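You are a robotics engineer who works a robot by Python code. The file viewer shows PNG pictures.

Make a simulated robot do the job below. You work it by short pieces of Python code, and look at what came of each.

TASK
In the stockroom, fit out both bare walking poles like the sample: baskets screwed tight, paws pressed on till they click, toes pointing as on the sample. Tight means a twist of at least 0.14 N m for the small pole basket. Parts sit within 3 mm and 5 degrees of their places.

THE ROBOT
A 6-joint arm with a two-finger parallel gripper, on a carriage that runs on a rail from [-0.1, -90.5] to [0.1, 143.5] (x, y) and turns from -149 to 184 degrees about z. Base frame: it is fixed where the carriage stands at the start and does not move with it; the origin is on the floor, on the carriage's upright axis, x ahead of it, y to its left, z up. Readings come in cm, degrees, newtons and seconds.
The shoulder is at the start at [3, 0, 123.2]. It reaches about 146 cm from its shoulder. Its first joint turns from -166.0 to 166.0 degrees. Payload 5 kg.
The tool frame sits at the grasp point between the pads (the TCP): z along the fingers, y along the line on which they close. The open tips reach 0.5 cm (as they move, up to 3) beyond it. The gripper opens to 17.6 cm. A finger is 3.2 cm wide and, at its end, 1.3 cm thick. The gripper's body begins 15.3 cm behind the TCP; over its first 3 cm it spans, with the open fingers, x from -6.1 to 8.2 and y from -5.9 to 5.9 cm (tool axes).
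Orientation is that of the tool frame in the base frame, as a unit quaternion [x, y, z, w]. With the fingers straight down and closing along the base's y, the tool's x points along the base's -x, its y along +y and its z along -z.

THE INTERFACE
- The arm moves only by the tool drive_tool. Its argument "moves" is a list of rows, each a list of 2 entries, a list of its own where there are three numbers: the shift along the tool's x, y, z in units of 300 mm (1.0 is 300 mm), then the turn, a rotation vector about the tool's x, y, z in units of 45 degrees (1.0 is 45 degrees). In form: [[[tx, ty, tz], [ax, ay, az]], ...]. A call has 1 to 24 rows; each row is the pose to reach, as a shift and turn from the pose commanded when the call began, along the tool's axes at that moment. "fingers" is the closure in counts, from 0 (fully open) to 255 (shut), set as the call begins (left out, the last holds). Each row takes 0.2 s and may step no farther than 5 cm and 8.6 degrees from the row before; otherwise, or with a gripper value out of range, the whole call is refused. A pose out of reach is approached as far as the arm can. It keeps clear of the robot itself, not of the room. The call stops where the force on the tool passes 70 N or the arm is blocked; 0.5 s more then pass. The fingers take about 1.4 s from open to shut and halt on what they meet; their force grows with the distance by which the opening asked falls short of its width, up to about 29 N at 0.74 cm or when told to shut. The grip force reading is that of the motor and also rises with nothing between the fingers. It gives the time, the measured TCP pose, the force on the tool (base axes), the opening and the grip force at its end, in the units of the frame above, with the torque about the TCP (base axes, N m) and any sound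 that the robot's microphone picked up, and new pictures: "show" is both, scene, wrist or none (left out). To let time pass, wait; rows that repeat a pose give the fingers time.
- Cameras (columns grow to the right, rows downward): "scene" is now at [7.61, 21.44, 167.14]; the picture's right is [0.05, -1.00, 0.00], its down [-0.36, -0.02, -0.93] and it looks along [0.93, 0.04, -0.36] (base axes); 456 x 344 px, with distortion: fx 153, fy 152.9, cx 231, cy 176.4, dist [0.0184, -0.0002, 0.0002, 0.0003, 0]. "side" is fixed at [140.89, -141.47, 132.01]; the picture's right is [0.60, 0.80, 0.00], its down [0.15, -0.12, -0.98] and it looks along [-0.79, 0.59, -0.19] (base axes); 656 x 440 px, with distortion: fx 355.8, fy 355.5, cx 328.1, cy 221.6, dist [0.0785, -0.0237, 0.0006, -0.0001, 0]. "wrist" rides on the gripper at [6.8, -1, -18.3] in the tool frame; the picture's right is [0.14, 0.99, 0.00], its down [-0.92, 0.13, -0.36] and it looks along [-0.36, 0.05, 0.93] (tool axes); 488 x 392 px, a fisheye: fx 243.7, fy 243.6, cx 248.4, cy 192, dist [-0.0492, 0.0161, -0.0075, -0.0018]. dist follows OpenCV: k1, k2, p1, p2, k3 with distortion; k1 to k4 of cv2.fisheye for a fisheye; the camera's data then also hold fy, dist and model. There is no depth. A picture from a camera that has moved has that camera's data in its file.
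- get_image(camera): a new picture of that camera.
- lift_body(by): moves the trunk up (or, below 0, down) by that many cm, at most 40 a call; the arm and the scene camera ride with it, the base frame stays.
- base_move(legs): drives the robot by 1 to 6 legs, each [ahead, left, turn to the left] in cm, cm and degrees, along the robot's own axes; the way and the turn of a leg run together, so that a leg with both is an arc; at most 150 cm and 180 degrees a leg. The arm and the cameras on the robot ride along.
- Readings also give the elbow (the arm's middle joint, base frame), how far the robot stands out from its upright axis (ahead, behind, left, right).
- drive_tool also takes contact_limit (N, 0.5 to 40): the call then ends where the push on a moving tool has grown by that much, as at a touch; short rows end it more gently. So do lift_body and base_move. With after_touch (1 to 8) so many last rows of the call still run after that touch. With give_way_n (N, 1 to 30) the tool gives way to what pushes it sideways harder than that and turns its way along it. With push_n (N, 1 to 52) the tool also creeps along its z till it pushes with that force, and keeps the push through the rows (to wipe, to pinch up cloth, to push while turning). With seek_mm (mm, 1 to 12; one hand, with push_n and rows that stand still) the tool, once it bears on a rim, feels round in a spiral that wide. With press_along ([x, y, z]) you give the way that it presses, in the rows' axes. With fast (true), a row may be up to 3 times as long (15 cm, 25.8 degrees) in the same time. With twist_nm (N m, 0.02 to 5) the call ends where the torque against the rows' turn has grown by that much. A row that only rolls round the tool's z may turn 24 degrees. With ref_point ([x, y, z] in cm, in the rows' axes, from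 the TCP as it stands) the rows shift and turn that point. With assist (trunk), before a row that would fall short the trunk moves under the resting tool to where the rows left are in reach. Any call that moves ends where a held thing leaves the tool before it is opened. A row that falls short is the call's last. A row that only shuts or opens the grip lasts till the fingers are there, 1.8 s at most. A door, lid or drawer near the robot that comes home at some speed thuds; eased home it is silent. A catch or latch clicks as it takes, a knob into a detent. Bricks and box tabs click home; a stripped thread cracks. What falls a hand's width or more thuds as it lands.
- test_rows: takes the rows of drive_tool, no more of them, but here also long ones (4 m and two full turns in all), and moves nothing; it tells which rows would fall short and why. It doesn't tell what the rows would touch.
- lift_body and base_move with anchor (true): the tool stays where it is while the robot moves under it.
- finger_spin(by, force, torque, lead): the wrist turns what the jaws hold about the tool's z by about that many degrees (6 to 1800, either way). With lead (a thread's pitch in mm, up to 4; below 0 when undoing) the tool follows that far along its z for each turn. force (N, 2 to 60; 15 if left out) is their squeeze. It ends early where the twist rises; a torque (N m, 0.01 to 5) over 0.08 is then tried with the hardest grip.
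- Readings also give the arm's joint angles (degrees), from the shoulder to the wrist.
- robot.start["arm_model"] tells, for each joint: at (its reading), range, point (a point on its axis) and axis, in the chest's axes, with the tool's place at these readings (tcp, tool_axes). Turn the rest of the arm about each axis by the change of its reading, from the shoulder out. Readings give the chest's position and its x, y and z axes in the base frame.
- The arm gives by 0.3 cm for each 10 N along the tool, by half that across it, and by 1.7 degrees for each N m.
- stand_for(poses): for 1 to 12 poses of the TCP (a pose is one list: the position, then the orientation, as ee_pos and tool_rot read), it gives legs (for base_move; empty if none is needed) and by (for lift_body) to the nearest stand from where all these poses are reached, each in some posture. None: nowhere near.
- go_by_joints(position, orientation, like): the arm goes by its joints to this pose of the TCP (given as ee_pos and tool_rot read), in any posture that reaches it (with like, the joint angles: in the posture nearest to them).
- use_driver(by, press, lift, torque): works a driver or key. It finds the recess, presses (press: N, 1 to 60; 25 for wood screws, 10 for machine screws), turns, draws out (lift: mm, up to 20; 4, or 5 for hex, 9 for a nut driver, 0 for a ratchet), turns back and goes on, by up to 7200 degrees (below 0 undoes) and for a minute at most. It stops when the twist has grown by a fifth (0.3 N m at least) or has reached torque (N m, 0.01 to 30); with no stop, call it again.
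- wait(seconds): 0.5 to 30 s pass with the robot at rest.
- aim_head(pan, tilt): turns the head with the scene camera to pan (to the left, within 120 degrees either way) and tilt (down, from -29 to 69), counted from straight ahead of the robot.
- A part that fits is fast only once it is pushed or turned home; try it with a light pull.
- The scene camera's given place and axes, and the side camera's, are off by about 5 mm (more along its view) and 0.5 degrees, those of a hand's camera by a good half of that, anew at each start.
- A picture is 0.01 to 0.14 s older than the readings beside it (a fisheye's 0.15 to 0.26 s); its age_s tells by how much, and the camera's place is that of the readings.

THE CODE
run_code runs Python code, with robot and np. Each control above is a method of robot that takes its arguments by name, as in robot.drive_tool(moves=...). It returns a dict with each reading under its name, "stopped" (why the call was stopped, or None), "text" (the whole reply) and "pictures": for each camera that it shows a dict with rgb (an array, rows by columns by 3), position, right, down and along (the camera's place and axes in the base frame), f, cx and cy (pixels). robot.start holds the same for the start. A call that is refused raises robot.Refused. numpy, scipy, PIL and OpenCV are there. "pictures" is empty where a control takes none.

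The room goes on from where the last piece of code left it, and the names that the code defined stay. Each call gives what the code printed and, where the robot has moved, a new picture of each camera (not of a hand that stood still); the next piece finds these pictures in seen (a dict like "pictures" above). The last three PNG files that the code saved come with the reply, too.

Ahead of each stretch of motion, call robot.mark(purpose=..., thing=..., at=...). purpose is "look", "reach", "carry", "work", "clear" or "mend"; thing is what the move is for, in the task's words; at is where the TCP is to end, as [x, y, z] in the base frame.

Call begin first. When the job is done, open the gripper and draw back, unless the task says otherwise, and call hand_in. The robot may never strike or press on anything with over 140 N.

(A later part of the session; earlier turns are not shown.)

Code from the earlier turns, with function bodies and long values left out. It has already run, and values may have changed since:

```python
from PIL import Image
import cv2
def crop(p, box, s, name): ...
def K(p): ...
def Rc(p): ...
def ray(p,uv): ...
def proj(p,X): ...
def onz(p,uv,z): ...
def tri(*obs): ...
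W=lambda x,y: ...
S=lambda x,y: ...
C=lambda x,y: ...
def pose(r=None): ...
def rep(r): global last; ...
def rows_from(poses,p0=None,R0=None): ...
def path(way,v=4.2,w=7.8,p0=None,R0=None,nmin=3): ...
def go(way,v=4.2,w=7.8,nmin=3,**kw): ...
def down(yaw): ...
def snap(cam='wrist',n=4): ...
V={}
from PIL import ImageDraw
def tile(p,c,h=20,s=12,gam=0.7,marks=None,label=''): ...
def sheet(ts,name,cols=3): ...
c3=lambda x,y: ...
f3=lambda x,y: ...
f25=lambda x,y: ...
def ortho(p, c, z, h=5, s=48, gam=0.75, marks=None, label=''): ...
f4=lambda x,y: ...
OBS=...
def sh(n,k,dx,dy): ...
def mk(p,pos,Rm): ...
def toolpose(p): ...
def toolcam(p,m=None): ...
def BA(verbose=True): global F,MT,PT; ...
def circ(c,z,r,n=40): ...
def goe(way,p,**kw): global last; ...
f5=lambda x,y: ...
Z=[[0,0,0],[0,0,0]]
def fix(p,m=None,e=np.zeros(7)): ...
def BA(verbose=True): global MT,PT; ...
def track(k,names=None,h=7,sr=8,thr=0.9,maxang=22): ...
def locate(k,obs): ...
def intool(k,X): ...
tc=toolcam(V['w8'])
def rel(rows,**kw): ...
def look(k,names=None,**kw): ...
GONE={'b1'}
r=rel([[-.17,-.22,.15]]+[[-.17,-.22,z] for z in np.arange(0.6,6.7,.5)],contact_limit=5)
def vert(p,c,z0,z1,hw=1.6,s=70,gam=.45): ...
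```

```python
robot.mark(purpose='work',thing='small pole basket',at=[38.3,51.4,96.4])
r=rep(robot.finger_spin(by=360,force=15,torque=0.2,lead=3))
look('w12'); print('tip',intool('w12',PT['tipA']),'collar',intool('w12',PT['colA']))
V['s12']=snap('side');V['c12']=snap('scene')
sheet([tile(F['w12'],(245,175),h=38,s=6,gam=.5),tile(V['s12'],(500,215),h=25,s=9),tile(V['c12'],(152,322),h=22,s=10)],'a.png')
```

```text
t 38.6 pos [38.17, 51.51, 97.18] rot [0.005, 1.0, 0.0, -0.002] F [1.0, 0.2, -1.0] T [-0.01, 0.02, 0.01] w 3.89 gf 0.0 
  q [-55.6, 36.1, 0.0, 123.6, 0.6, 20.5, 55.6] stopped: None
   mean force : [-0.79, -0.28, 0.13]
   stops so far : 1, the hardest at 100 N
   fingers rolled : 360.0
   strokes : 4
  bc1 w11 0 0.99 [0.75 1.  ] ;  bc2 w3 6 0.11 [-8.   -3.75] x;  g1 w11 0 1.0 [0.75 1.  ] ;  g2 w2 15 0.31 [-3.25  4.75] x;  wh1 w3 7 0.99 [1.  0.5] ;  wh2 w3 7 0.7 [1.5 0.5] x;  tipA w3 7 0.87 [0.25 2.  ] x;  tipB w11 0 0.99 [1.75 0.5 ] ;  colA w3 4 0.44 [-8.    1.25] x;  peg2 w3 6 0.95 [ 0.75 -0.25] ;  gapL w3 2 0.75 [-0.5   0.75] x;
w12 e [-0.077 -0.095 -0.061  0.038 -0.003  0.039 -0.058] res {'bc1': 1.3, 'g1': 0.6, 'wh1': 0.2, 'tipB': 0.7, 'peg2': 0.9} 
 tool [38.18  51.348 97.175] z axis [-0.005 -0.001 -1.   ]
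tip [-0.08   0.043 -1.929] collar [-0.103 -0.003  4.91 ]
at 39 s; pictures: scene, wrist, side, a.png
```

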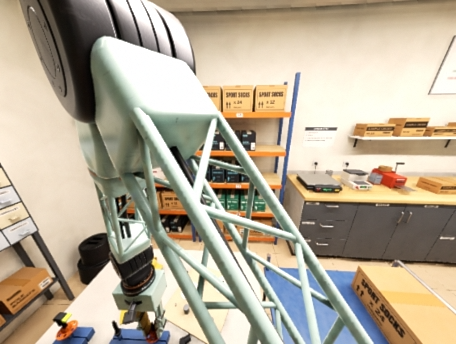

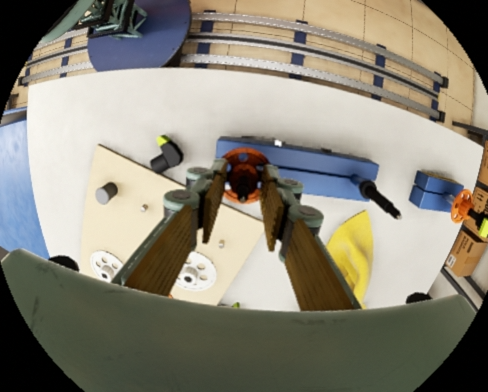

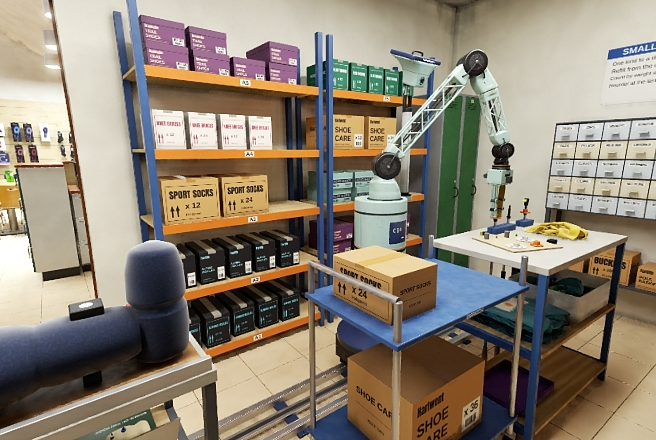

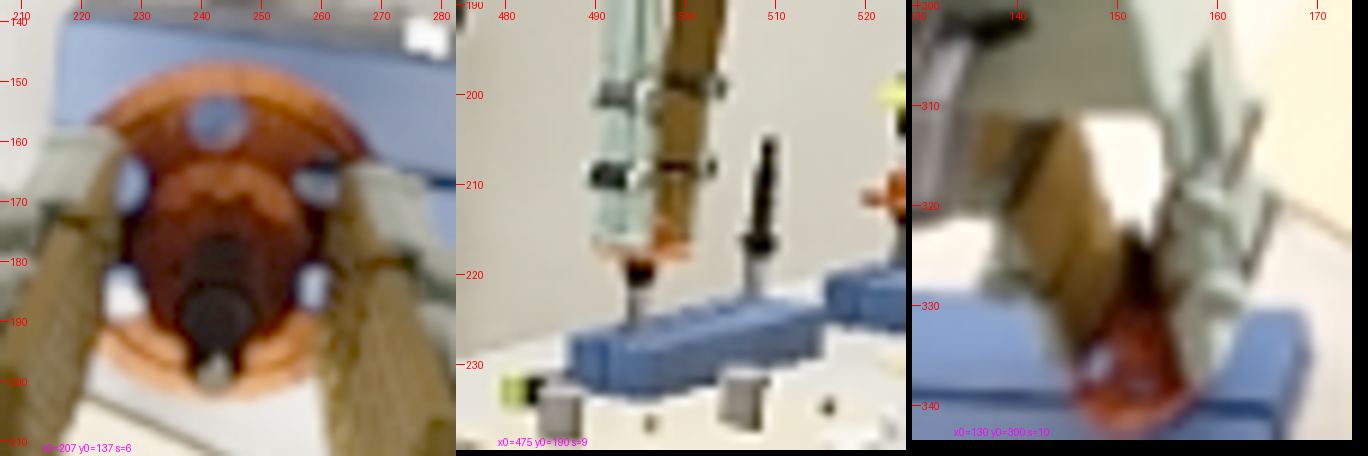

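```python
r=rep(robot.finger_spin(by=1440,force=15,torque=0.2,lead=3))
print(r['text'])
look('w13'); print('tip',intool('w13',PT['tipA']),'collar',intool('w13',PT['colA']))
V['s13']=snap('side');V['c13']=snap('scene')
sheet([tile(F['w13'],(245,175),h=38,s=6,gam=.5),tile(V['s13'],(508,215),h=25,s=9),tile(V['c13'],(152,322),h=22,s=10)],'a.png')
```

```text
t 77.2 pos [38.07, 51.52, 96.49] rot [-0.511, 0.859, 0.004, -0.005] F [-0.8, -0.8, -0.5] T [0.01, 0.03, -0.01] w 3.81 gf 0.2 
  q [-55.3, 36.6, 0.0, 123.7, 2.3, 20.1, -8.4] stopped: the twist at the wrist rose to the torque asked for
   mean force : [-0.1, -0.05, -0.18]
   stops so far : 1, the hardest at 100 N
   fingers rolled : 712.0
   strokes : 7
time: 77.2
ee_pos: [38.07, 51.52, 96.49]
tool_rot: [-0.511, 0.859, 0.004, -0.005]
force: [-0.8, -0.8, -0.5]
mean force: [-0.1, -0.05, -0.18]
ft_torque: [0.01, 0.03, -0.01]
gripper_width: 3.81
grip_force: 0.2
joint angles: [-55.3, 36.6, 0.0, 123.7, 2.3, 20.1, -8.4]
elbow: [27.53, 34.88, 172.59]
trunk travel left (down, up): [-19.9, 15.1]
robot x, y, heading: [-0.26, -0.04, -0.3]
stands out: [45.5, 24.7, 166.5, 113.5]
chest position: [0.02, -0.01, 123.26]
chest axes: [[1.0, 0.0, 0.0], [0.0, 1.0, 0.0], [0.0, 0.0, 1.0]]
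head pan, tilt: [2.6, 21.3]
stops so far: 1, the hardest at 100 N
fingers rolled: 712.0
strokes: 7
stopped: the twist at the wrist rose to the torque asked for
  bc2 w3 15 0.42 [ 7.5 -8. ] x;  g1 w8 2 0.99 [0.5  2.25] ;  wh1 w12 10 0.98 [2.  1.5] ;  wh2 w3 4 0.98 [1.5  1.75] ;  b2 w7 17 0.95 [1.5 2. ] ;  colA w3 19 0.7 [2.75 8.  ] x;  peg2 w12 11 0.88 [1.25 0.75] x;  gapL w8 11 0.98 [ 0.5 -0.5] ;
w13 e [-0.079 -0.008  0.178  0.055  0.027  0.194 -0.192] res {'g1': 0.7, 'wh1': 0.3, 'wh2': 0.5, 'b2': 0.4, 'gapL': 1.2} 
 tool [38.191 51.33  96.691] z axis [-0.014  0.    -1.   ]
tip [-0.077 -0.01  -2.413] collar [-0.068 -0.113  4.425]
at 77 s; pictures: scene, wrist, side, a.png
```

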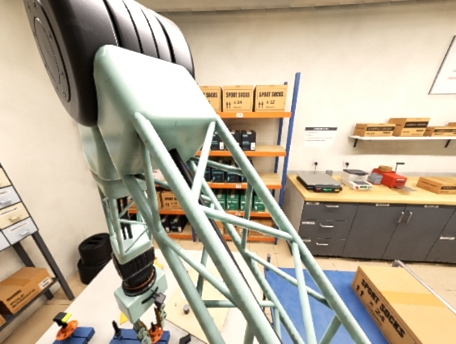

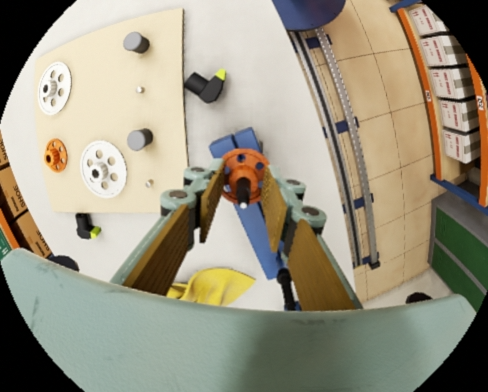

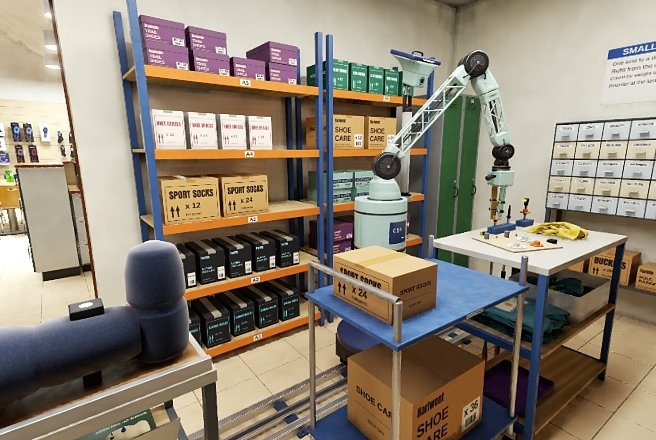

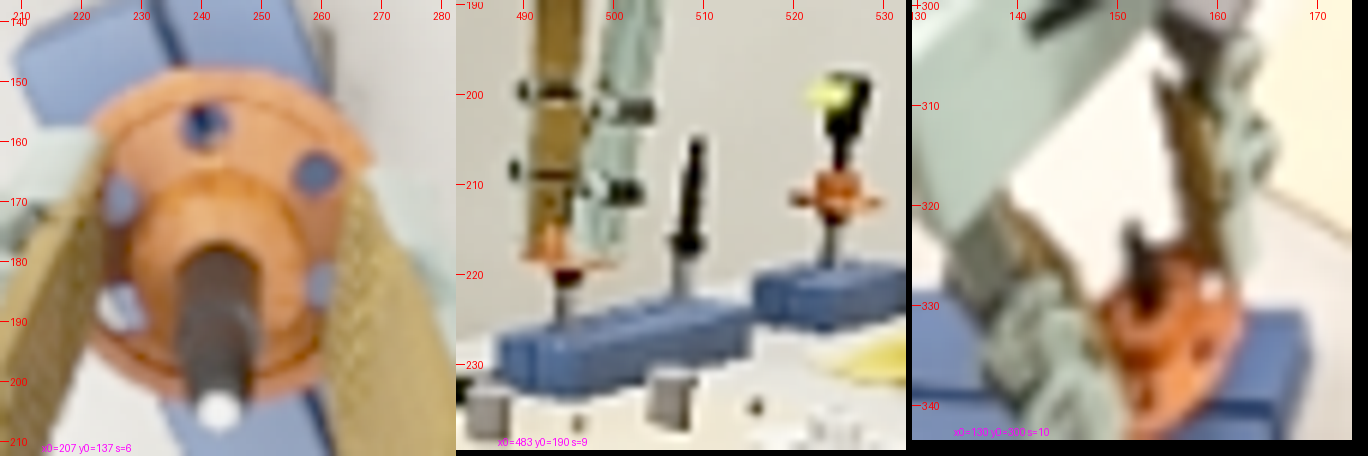

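```python
OBS['tipA']['w13']=(242.7,204.7); OBS['tipA']['w12']=(242.1,198.7); OBS['tipA']['w11']=(243.2,195.3)
robot.mark(purpose='clear',thing='small pole basket',at=[38.2,51.4,103.5])
p0,Q0=pose()
ps=path([([38.15,51.5,103.0],down(58)),([43,49.5,105],down(48)),([60,41.5,100],down(10)),([65.35,38.75,94.5],down(0)),([65.35,38.75,92.6],down(0))],v=3.8)
print(len(ps)); print(np.array([p for p,_ in ps]))
robot.mark(purpose='reach',thing='second small pole basket',at=[65.4,38.7,89.5])
r=rep(robot.drive_tool(moves=rows_from(ps+ps[-1:]),fingers=192))
look('w14')
b=PT['b2'];ms=[circ(b,87.7,1.2),circ(b,85.75,2.78),b]
sheet([tile(F['w14'],(245,175),h=45,s=7,marks=[proj(F['w14'],m) for m in ms]+[proj(tc,[[0,0,3],[0,0,4.9]])]),tile(F['w14'],proj(F['w14'],[66,51,86]),h=35,s=9,gam=.5)],'a.png')
```

```text
13
[[ 38.072  51.519  97.939]
 [ 38.095  51.514 100.837]
 [ 39.011  51.156 103.919]
 [ 42.343  49.781 104.956]
 [ 45.783  48.269 104.821]
 [ 49.161  46.722 104.202]
 [ 52.46   45.17  103.258]
 [ 55.677  43.624 102.054]
 [ 58.806  42.092 100.621]
 [ 61.787  40.596  98.936]
 [ 64.439  39.225  96.661]
 [ 65.35   38.75   94.049]
 [ 65.35   38.75   92.6  ]]
t 80.3 pos [65.48, 38.57, 92.74] rot [0.0, 1.0, 0.002, -0.002] F [0.2, 0.8, -0.4] T [0.0, -0.01, -0.01] w 4.32 gf 0.1 
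  q [-31.6, 44.5, 0.0, 109.5, 0.8, 26.0, 30.9] stopped: None
   joints allow a turn about the tool's z of : [140.0, -200.0]
   stops so far : 1, the hardest at 100 N
  bc2 w6 21 0.93 [0.5  0.25] ;
at 80 s; pictures: scene, wrist, side, a.png
```

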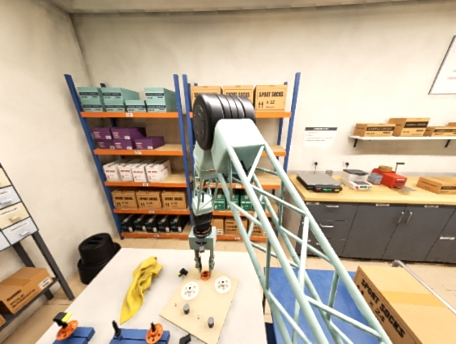

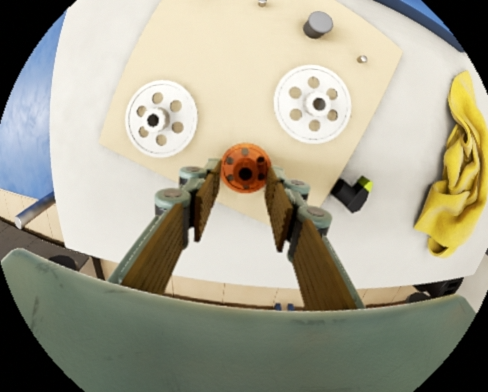

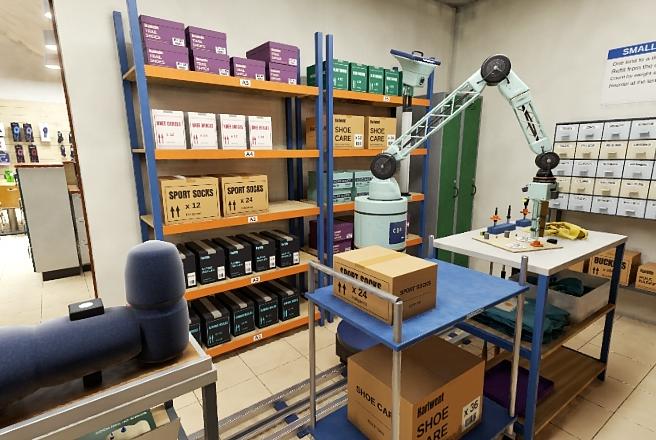

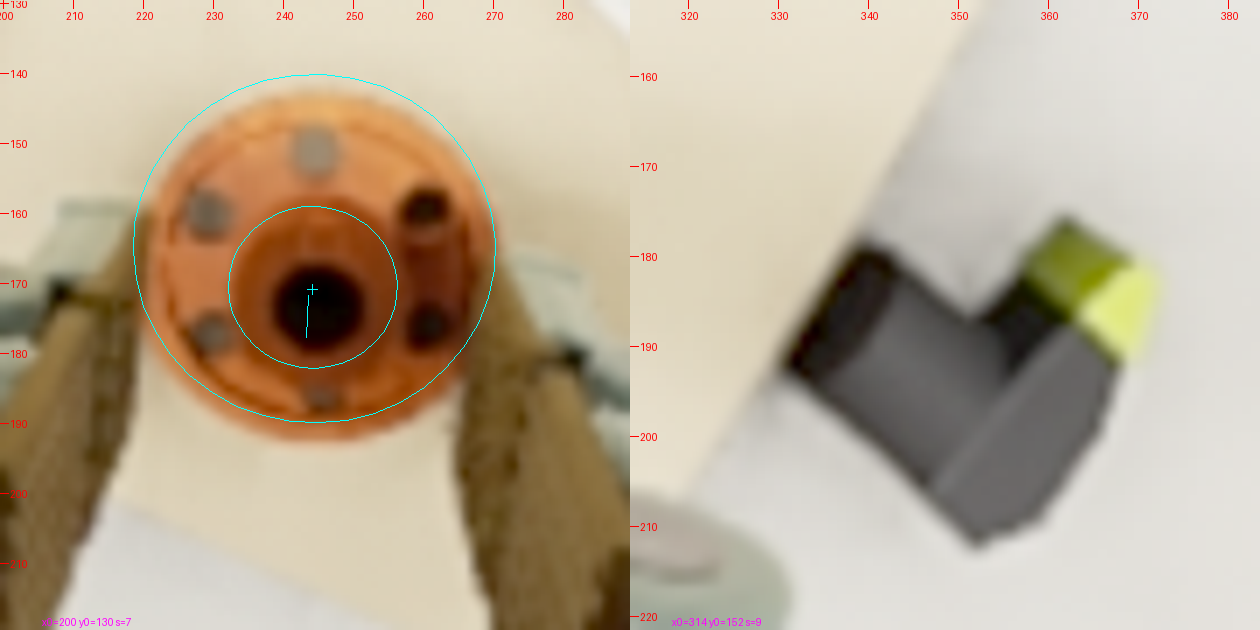

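```python
OBS['b2']['w14']=(244.8,173.3)
h=onz(F['w14'],(244.8,173.3),87.72); print(h,intool('w14',h))
r=goe([([h[0],h[1],89.55],down(0))],F['w14'],v=1.5,contact_limit=6)
V['w15']=snap(); F['w15']=fix(V['w15']); print(F['w15']['tool'][0])
sheet([tile(F['w15'],(245,180),h=45,s=7,marks=[proj(tc,[[0,0,1.8],[0,0,3]]),proj(tc,circ([0,0],1.8,1.2))]),tile(F['w15'],proj(F['w15'],[66,51,86]),h=35,s=9,gam=.5)],'a.png')
ns=['g2','wh1','wh2','peg2','bc2']
sheet([tile(F[k],proj(F[k],PT[n]),h=15,s=8,marks=[proj(F[k],PT[n])],label=n+k) for k in('w14','w15') for n in ns],'b.png',5)
```

```text
[65.65  38.759 87.72 ] [-0.18   0.138  5.026]
t 82.0 pos [65.42, 38.6, 89.44] rot [0.0, 1.0, -0.003, 0.003] F [-0.3, -0.8, 0.7] T [0.02, -0.04, 0.0] w 4.32 gf 0.0 
  q [-32.0, 47.1, 0.0, 109.5, -1.0, 23.3, 32.8] stopped: None
   joints allow a turn about the tool's z of : [140.0, -200.0]
   stops so far : 1, the hardest at 100 N
[65.465 38.661 89.408]
at 82 s; pictures: scene, wrist, side, a.png, b.png
```

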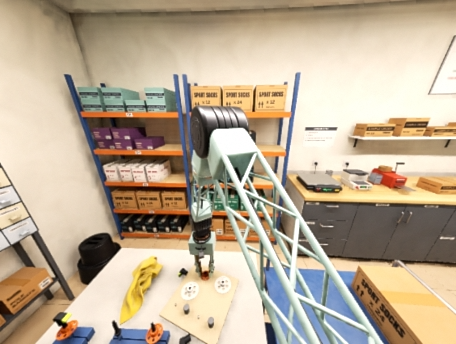

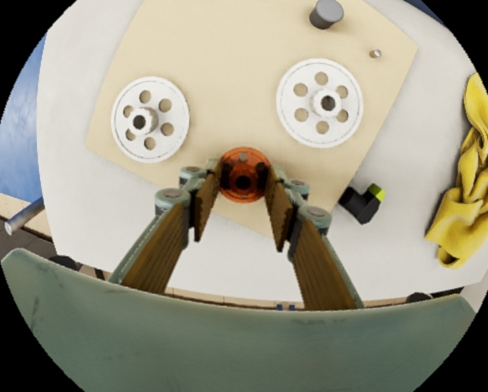

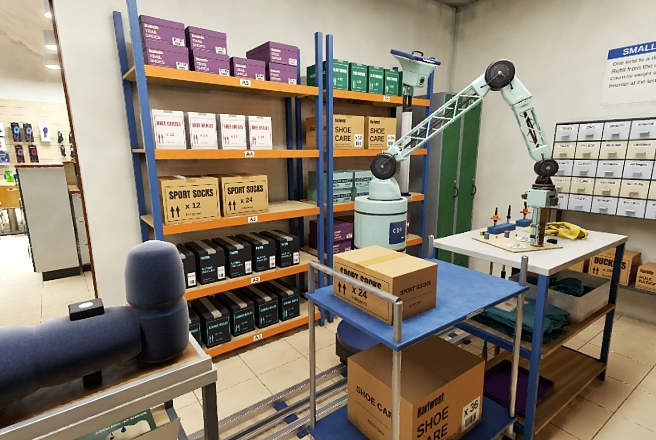

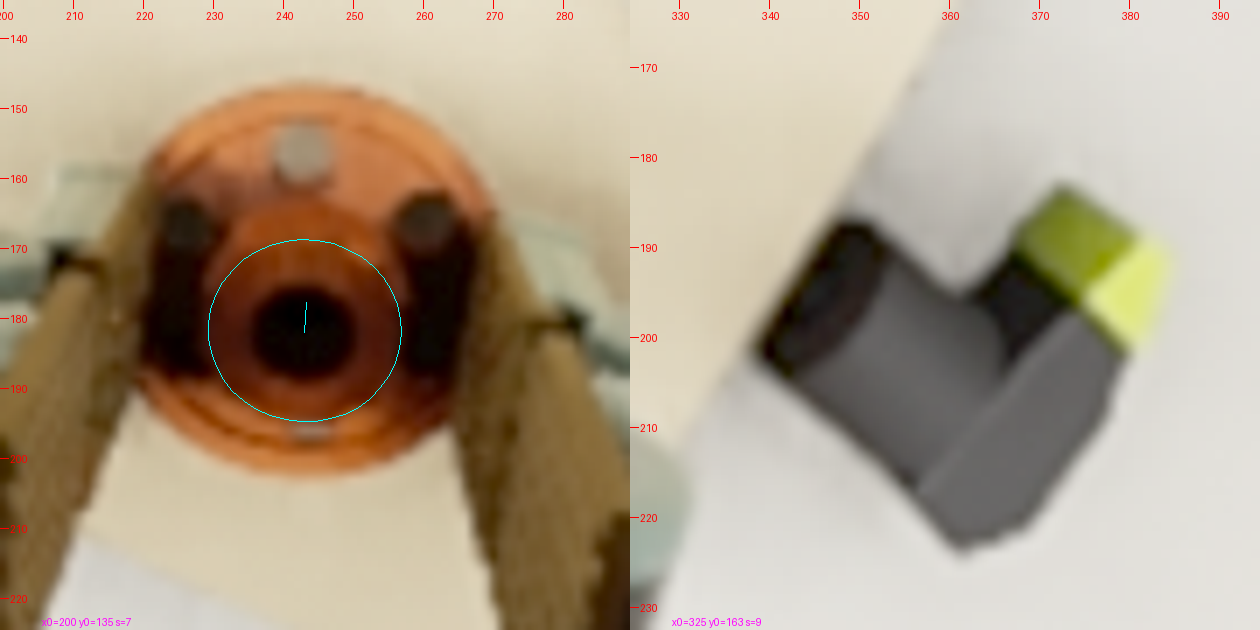

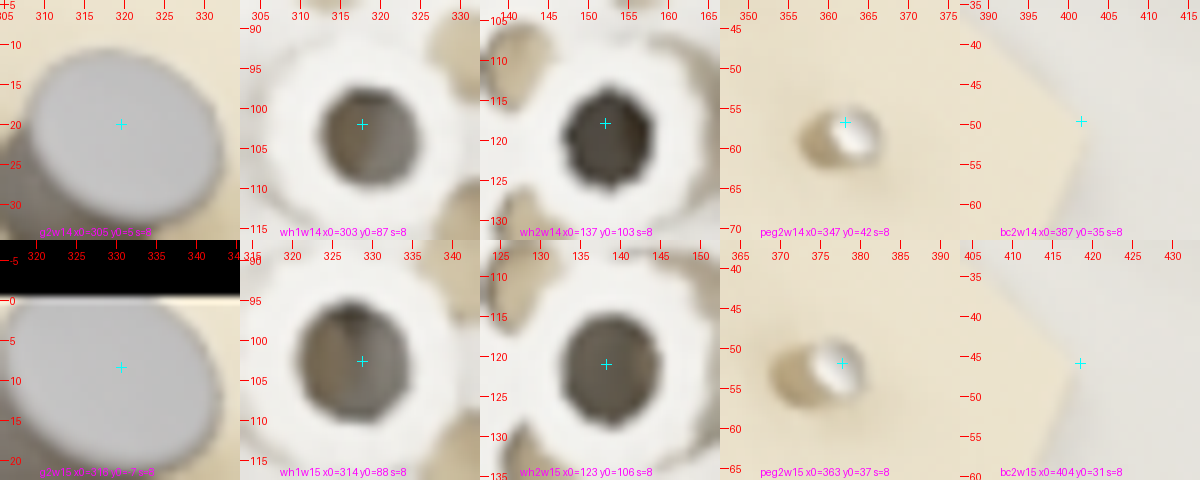

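```python
for k,o in {'w14':dict(g2=(320.3,21.5),wh1=(318.8,103.6),wh2=(152.5,119.9),peg2=(363.3,58.3),bc2=(402.8,50.3)),'w15':dict(g2=(329.7,9.3),wh1=(327.6,102.7),wh2=(138.7,121.7),peg2=(377,52.3),bc2=(418.3,45.5),b2=(242.7,182.1))}.items():
    for n,uv in o.items(): OBS[n][k]=uv
r=rep(robot.drive_tool(moves=[Z],fingers=255))
if 1.8<r['gripper_width']<2.8:
    robot.mark(purpose='carry',thing='second small pole basket',at=[38.35,65.45,97.5])
    ps=path([([64.3,39.8,94],down(0)),([50,55,104],down(0)),([38.35,65.45,104.0],down(0))])
    r=rep(robot.drive_tool(moves=rows_from(ps+ps[-1:])))
    look('w16'); print('tip',intool('w16',PT['tipB']),'collar',intool('w16',PT['colB']))
    sheet([tile(F['w16'],(245,170),h=38,s=8,gam=.5,marks=[proj(F['w16'],PT['tipB']),proj(F['w16'],circ(PT['tipB'],92.26,.95)),proj(F['w16'],circ(PT['tipB'],87.9,.55))]),tile(F['w16'],(135,155),h=38,s=8,gam=.5,marks=[proj(F['w16'],PT['tipA']),proj(F['w16'],circ(PT['tipA'],94.69,1.25))])],'a.png')
```

```text
t 82.8 pos [65.44, 38.62, 89.43] rot [0.0, 1.0, -0.003, 0.003] F [0.1, -0.1, 0.3] T [0.02, 0.0, 0.02] w 2.59 gf 29.4 
  q [-32.0, 47.1, 0.0, 109.5, -1.0, 23.3, 32.9] stopped: None
   mean force : [-0.22, 0.14, 0.11]
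   joints allow a turn about the tool's z of : [140.0, -200.0]
   stops so far : 1, the hardest at 100 N
t 86.0 pos [38.51, 65.71, 104.13] rot [0.0, 1.0, 0.002, -0.003] F [0.1, -0.3, 0.3] T [0.02, 0.03, 0.01] w 2.59 gf 28.5 
  q [-61.5, 37.1, 0.0, 106.0, 0.6, 36.8, 61.0] stopped: None
   joints allow a turn about the tool's z of : [110.0, -230.0]
   stops so far : 1, the hardest at 100 N
  bc1 w2 6 0.99 [ 1.   -0.75] ;  bc2 w3 17 0.64 [-8.  -5.5] x;  tc w3 7 0.96 [1. 1.] ;  g1 w2 5 0.99 [1.5 0. ] ;  g2 w2 4 0.99 [ 1.25 -0.5 ] ;  wh1 w1 6 0.97 [ 1. -1.] ;  wh2 w2 3 0.97 [ 1.25 -1.  ] ;  b2 w1 4 0.6 [-4.75  0.75] x;  tipA w2 8 0.86 [2.   1.25] x;  tipB w2 9 0.53 [3.75 6.25] x;  colA w2 7 0.73 [-5.75  2.25] x;  peg2 w3 17 0.93 [ 2.75 -0.75] ;  colB w2 8 0.55 [-7.75  8.  ] x;  gapL w2 7 0.61 [ 1.75 -1.5 ] x;  sh w2 10 0.71 [-2.5  -4.75] x;
w16 e [-0.013 -0.172  0.108  0.155 -0.057 -0.095 -0.018] res {'bc1': 0.4, 'tc': 0.6, 'g1': 0.4, 'g2': 0.3, 'wh1': 0.1, 'wh2': 0.5, 'peg2': 1.3} 
 tool [ 38.546  65.542 104.228] z axis [-0.005  0.002 -1.   ]
tip [ 0.155 -0.177  5.329] collar [ 0.349 -0.201 11.609]
at 86 s; pictures: scene, wrist, side, a.png
```

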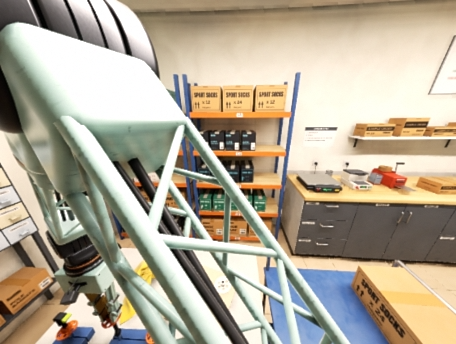

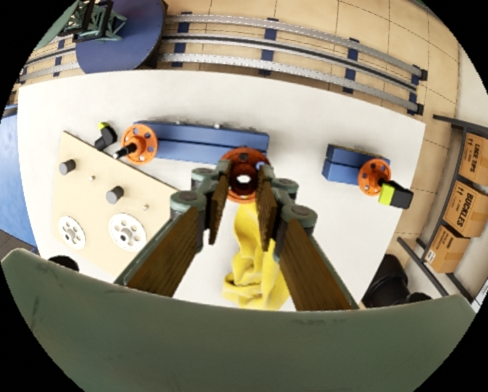

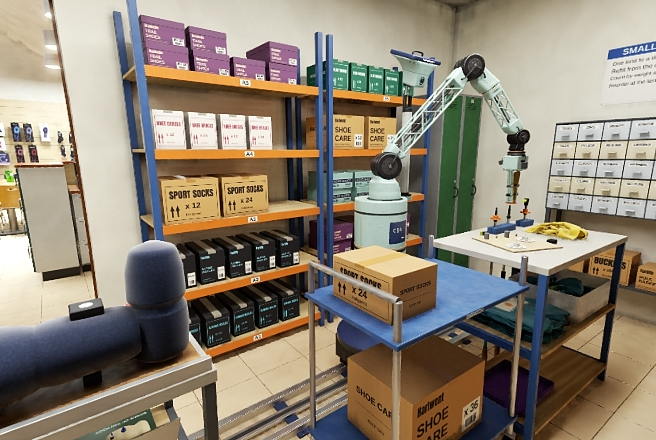

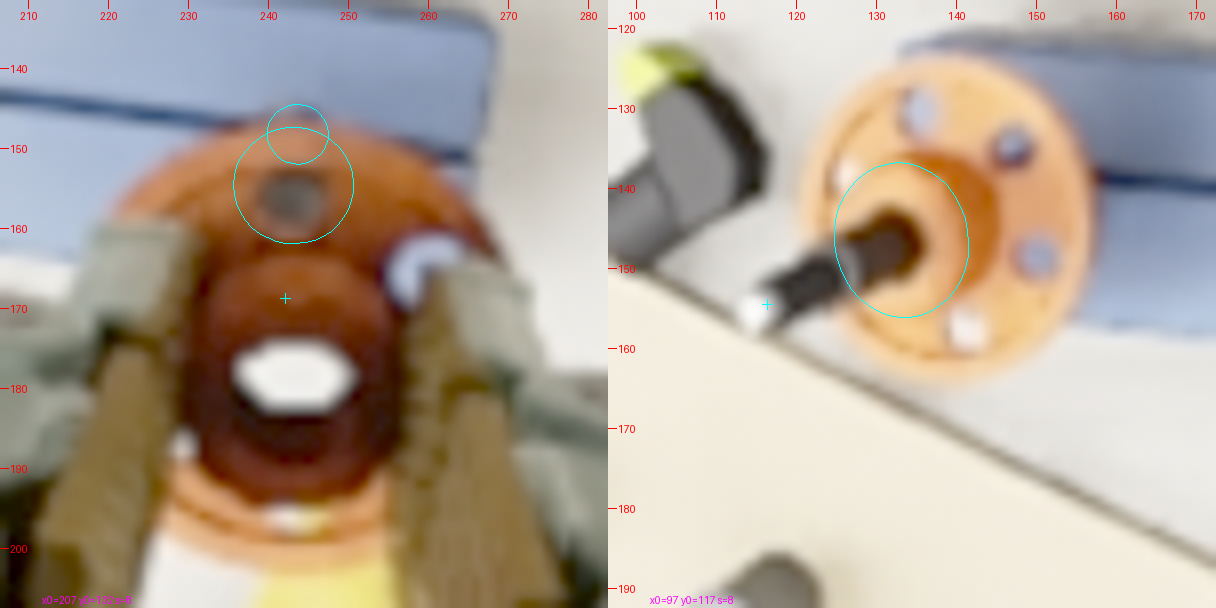

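```python
OBS['tipA']['w16']=(115,155.5); GONE|={'b2','colA','colB'}
r=rel([[.15,-.18,.4],[.17,-.2,.9],[.17,-.2,1.3],[.17,-.2,1.55]],contact_limit=5)
look('w17'); print('tip',intool('w17',PT['tipB']))
sheet([tile(F['w17'],(245,170),h=38,s=8,gam=.5,marks=[proj(F['w17'],PT['tipB'])]),tile(F['w17'],(245,170),h=38,s=8,gam=.5)],'a.png')
```

```text
t 87.1 pos [38.32, 65.46, 102.59] rot [0.0, 1.0, 0.002, -0.002] F [0.3, 0.2, 0.2] T [-0.05, 0.02, 0.05] w 2.59 gf 28.5 
  q [-61.5, 37.9, 0.0, 106.7, 0.5, 35.3, 61.1] stopped: None
   joints allow a turn about the tool's z of : [110.0, -230.0]
   stops so far : 1, the hardest at 100 N
  bc1 w16 1 0.99 [ 1.75 -0.25] ;  bc2 w3 17 0.42 [-8. -6.] x;  tc w16 1 0.96 [-0.5   0.75] ;  g1 w16 1 1.0 [ 1.5 -0.5] ;  g2 w16 2 1.0 [ 1.75 -0.5 ] ;  wh1 w16 2 0.99 [ 1.5 -0.5] ;  wh2 w16 1 0.98 [ 1.   -0.25] ;  tipA w16 2 0.94 [ 4.25 -2.  ] ;  tipB w2 8 0.51 [2.   0.25] x;  peg2 w16 1 0.97 [ 2.  -0.5] ;  gapL w2 6 0.66 [ 2.25 -1.  ] x;  sh w3 10 0.66 [-1.5  -2.75] x;
w17 e [-0.023 -0.187  0.255  0.061  0.032 -0.083 -0.013] res {'bc1': 0.4, 'tc': 1.0, 'g1': 0.4, 'g2': 0.2, 'wh1': 0.1, 'wh2': 0.2, 'tipA': 0.4, 'peg2': 1.7} 
 tool [ 38.347  65.347 102.849] z axis [-0.005  0.002 -1.   ]
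tip [-0.039  0.018  3.95 ]
at 87 s; pictures: scene, wrist, side, a.png
```

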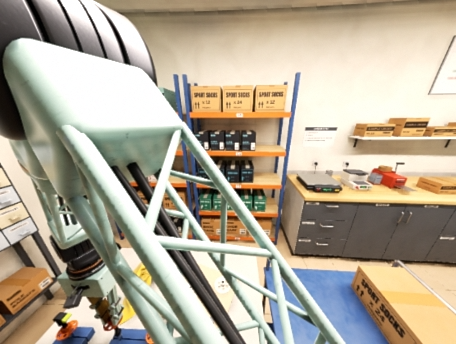

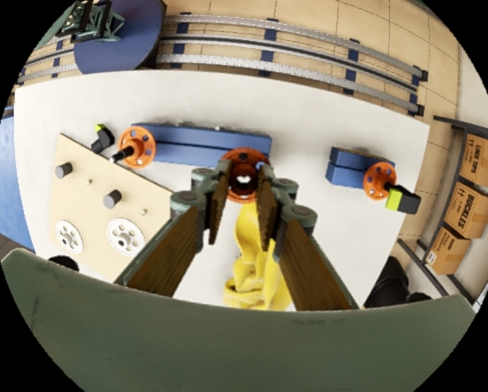

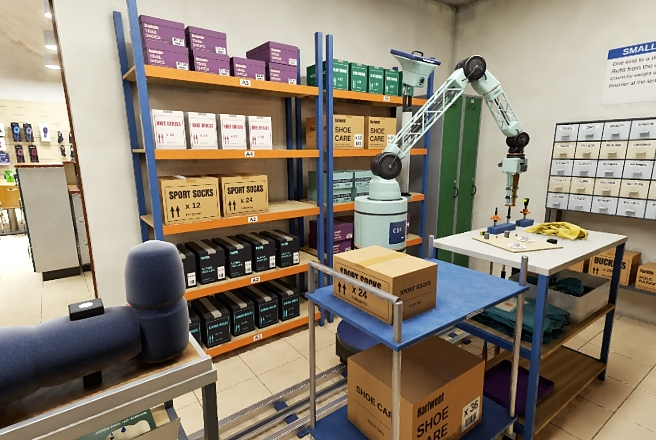

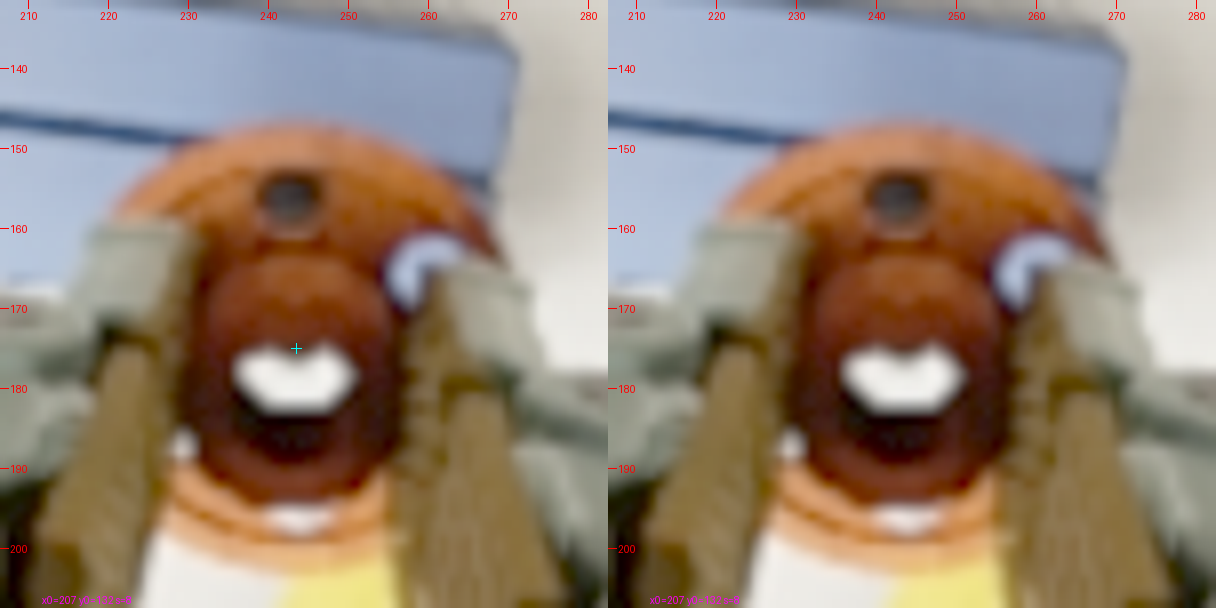

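```python
r=rel([[.06,0,z] for z in np.arange(0.4,6.0,.5)],contact_limit=5)
V['w18']=snap()
if r['stopped'] and 97.1<r['ee_pos'][2]<97.9:
    robot.mark(purpose='work',thing='second small pole basket',at=[38.3,65.4,96.5])
    r=rep(robot.finger_spin(by=1440,force=15,torque=0.2,lead=3))
look('w19'); print('tip',intool('w19',PT['tipB']))
V['s19']=snap('side');V['c19']=snap('scene')
sheet([tile(V['w18'],(245,175),h=38,s=6,gam=.5),tile(F['w19'],(245,175),h=38,s=6,gam=.5),tile(V['s19'],(508,215),h=25,s=9)],'a.png')
```

```text
t 90.1 pos [38.22, 65.43, 97.41] rot [0.0, 1.0, 0.001, -0.003] F [-3.5, -1.4, 0.5] T [-0.04, 0.11, 0.0] w 2.59 gf 28.8 
  q [-61.6, 41.5, 0.0, 107.8, 0.7, 30.8, 61.0] stopped: stopped in row 12: the force on the tool changed by as much as was asked; the commanded pose now lies on the row's line, as far along as the tool got
   joints allow a turn about the tool's z of : [110.0, -230.0]
   stops so far : 1, the hardest at 100 N
   stopped in row 12 : the force on the tool changed by as much as was asked; the commanded pose now lies on the row's line, as far along as the tool got
t 143.1 pos [38.14, 65.5, 96.54] rot [-0.524, 0.852, 0.008, -0.009] F [0.1, 1.1, 0.7] T [0.03, -0.02, -0.02] w 3.86 gf 0.0 
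  q [-61.3, 42.2, 0.0, 107.6, 2.3, 30.6, -3.9] stopped: the twist at the wrist rose to the torque asked for
   mean force : [-0.09, 0.02, -0.2]
   stops so far : 1, the hardest at 100 N
   fingers rolled : 1071.0
   strokes : 9
  bc2 w3 10 0.95 [2.25 3.  ] ;  g2 w16 2 0.99 [1.75 2.  ] ;  wh1 w17 3 0.98 [1.5 2. ] ;  tipB w3 8 0.87 [2.5 4.5] x;  peg2 w16 4 0.96 [1.5 2. ] ;  gapL w2 12 0.76 [-8.  -5.5] x;
w19 e [-0.04  -0.146  0.005 -0.002  0.029  0.057 -0.354] res {'bc2': 0.2, 'g2': 0.0, 'wh1': 0.3, 'peg2': 1.2} 
 tool [38.511 65.063 96.587] z axis [-0.023  0.003 -1.   ]
tip [-0.191  0.322 -2.308]
at 143 s; pictures: scene, wrist, side, a.png
```

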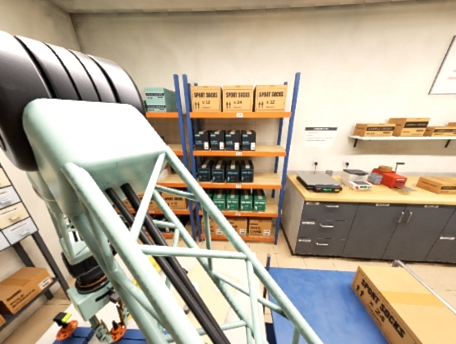

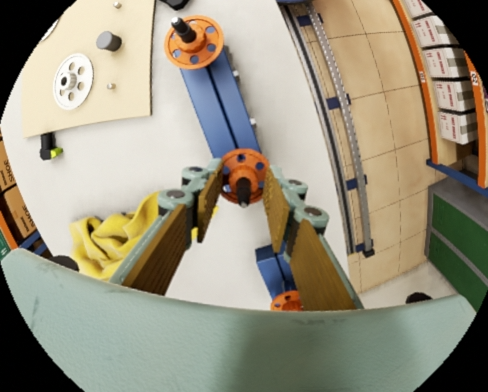

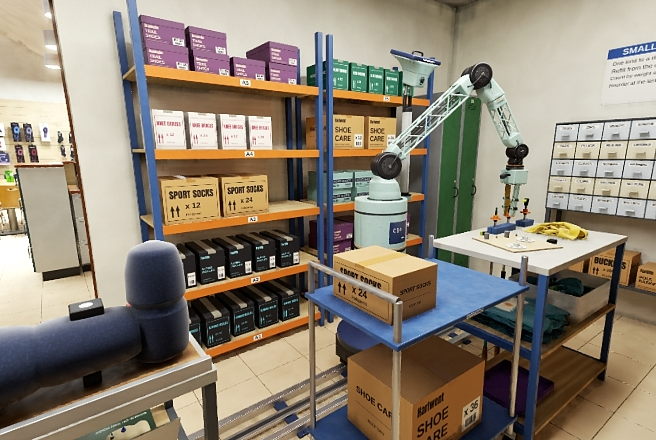

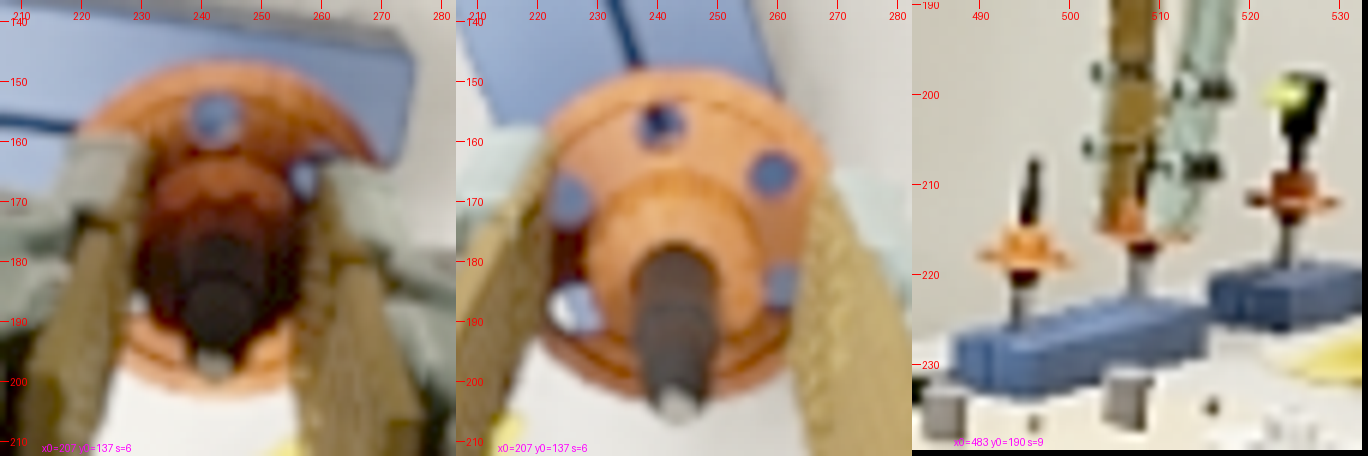

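```python
OBS['tipB']['w19']=(243.4,204.2)
for n in ('peg2',): 
    for k in ('w16','w17','w19'): OBS[n].pop(k,None)
import time; t0=time.time(); BA(); print(time.time()-t0)
sheet([ortho(F[k],(38.8,41.3),86.6,h=3.5,s=64,gam=.5,label=k) for k in ('w5','w6','w7','w10','w12','w13')],'a.png')
sheet([ortho(F[k],(66.3,51),86.6,h=3.5,s=64,gam=.5,label=k) for k in ('w14','w15','w3','w10','w13','w19')],'b.png')
sheet([tile(F['w19'],(180,25),h=20,s=10,marks=[proj(F['w19'],PT['tipA'])])],'c.png')
```

```text
mount [ 0.093  0.495 -0.027 -0.064 -0.078  0.041] sd [0.08  0.047 0.197 0.127 0.099 0.102] finger [1.485 2.973] cost 83.2
w0 [ 0.024  0.027 -0.033 -0.03   0.001 -0.041 -0.012]
w1 [ 0.02   0.014 -0.078 -0.074  0.071 -0.001 -0.083]
w10 [-0.002 -0.049 -0.012 -0.002  0.016 -0.009 -0.101]
w11 [-0.042 -0.085 -0.011  0.03   0.055  0.006 -0.086]
w12 [-0.043 -0.002 -0.038  0.035  0.059  0.082 -0.089]
w13 [-0.054 -0.06   0.052  0.018 -0.014  0.081 -0.22 ]
w14 [-0.086 -0.051 -0.123  0.027 -0.012  0.004 -0.04 ]
w15 [ 0.045  0.04   0.051  0.027 -0.017  0.021 -0.014]
w16 [ 0.001 -0.012  0.023  0.19  -0.165 -0.034  0.042]
w17 [ 0.003 -0.101  0.192  0.014  0.045 -0.093 -0.01 ]
w19 [-0.028 -0.111  0.006  0.028  0.019  0.03  -0.247]
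w2 [ 0.     0.245 -0.056 -0.219  0.014  0.087  0.11 ]
w3 [ 0.021  0.147 -0.014 -0.319  0.009  0.068  0.024]
w4 [ 0.005  0.106  0.062 -0.14   0.055  0.091  0.074]
w5 [ 0.07  -0.005 -0.057  0.005 -0.044 -0.069 -0.008]
w6 [-0.008 -0.02  -0.075  0.007 -0.037 -0.019 -0.03 ]
w7 [ 0.062 -0.011 -0.049  0.081 -0.008 -0.017 -0.188]
w8 [ 0.069 -0.185  0.079  0.297 -0.095 -0.192 -0.179]
w9 [ 0.011 -0.019  0.097  0.019  0.007 -0.014 -0.059]
b1 [51.726 31.185 87.627] [0.1  0.09 0.25] {}
bc1 [38.31  29.563 85.044] [0.08 0.08 0.23] {'w12': [-0.8, -0.5]}
bc2 [47.422 55.684 85.054] [0.09 0.07 0.22] {}
tc [27.47  99.298 84.148] [0.15 0.19 0.31] {}
g1 [44.878 32.044 88.34 ] [0.08 0.07 0.22] {}
g2 [48.962 43.709 88.174] [0.08 0.06 0.22] {}
wh1 [57.51  44.772 87.524] [0.1  0.07 0.22] {}
wh2 [61.127 28.738 87.552] [0.11 0.09 0.23] {}
b2 [65.566 38.658 87.528] [0.12 0.08 0.23] {}
tipA [38.283 51.45  98.997] [0.08 0.05 0.21] {}
tipB [38.406 65.408 98.91 ] [0.09 0.07 0.22] {}
colA [38.313 51.34  92.122] [0.09 0.07 0.21] {'w3': [-0.9, 0.3]}
peg2 [51.036 49.466 86.318] [0.09 0.07 0.22] {}
colB [38.352 65.345 92.185] [0.19 0.09 0.39] {}
gapL [38.376 47.948 87.746] [0.08 0.06 0.22] {'w13': [0.5, 1.5]}
sh [38.385 84.428 94.454] [0.12 0.13 0.25] {}
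15.329445600509644
at 143 s; pictures: a.png, b.png, c.png
```

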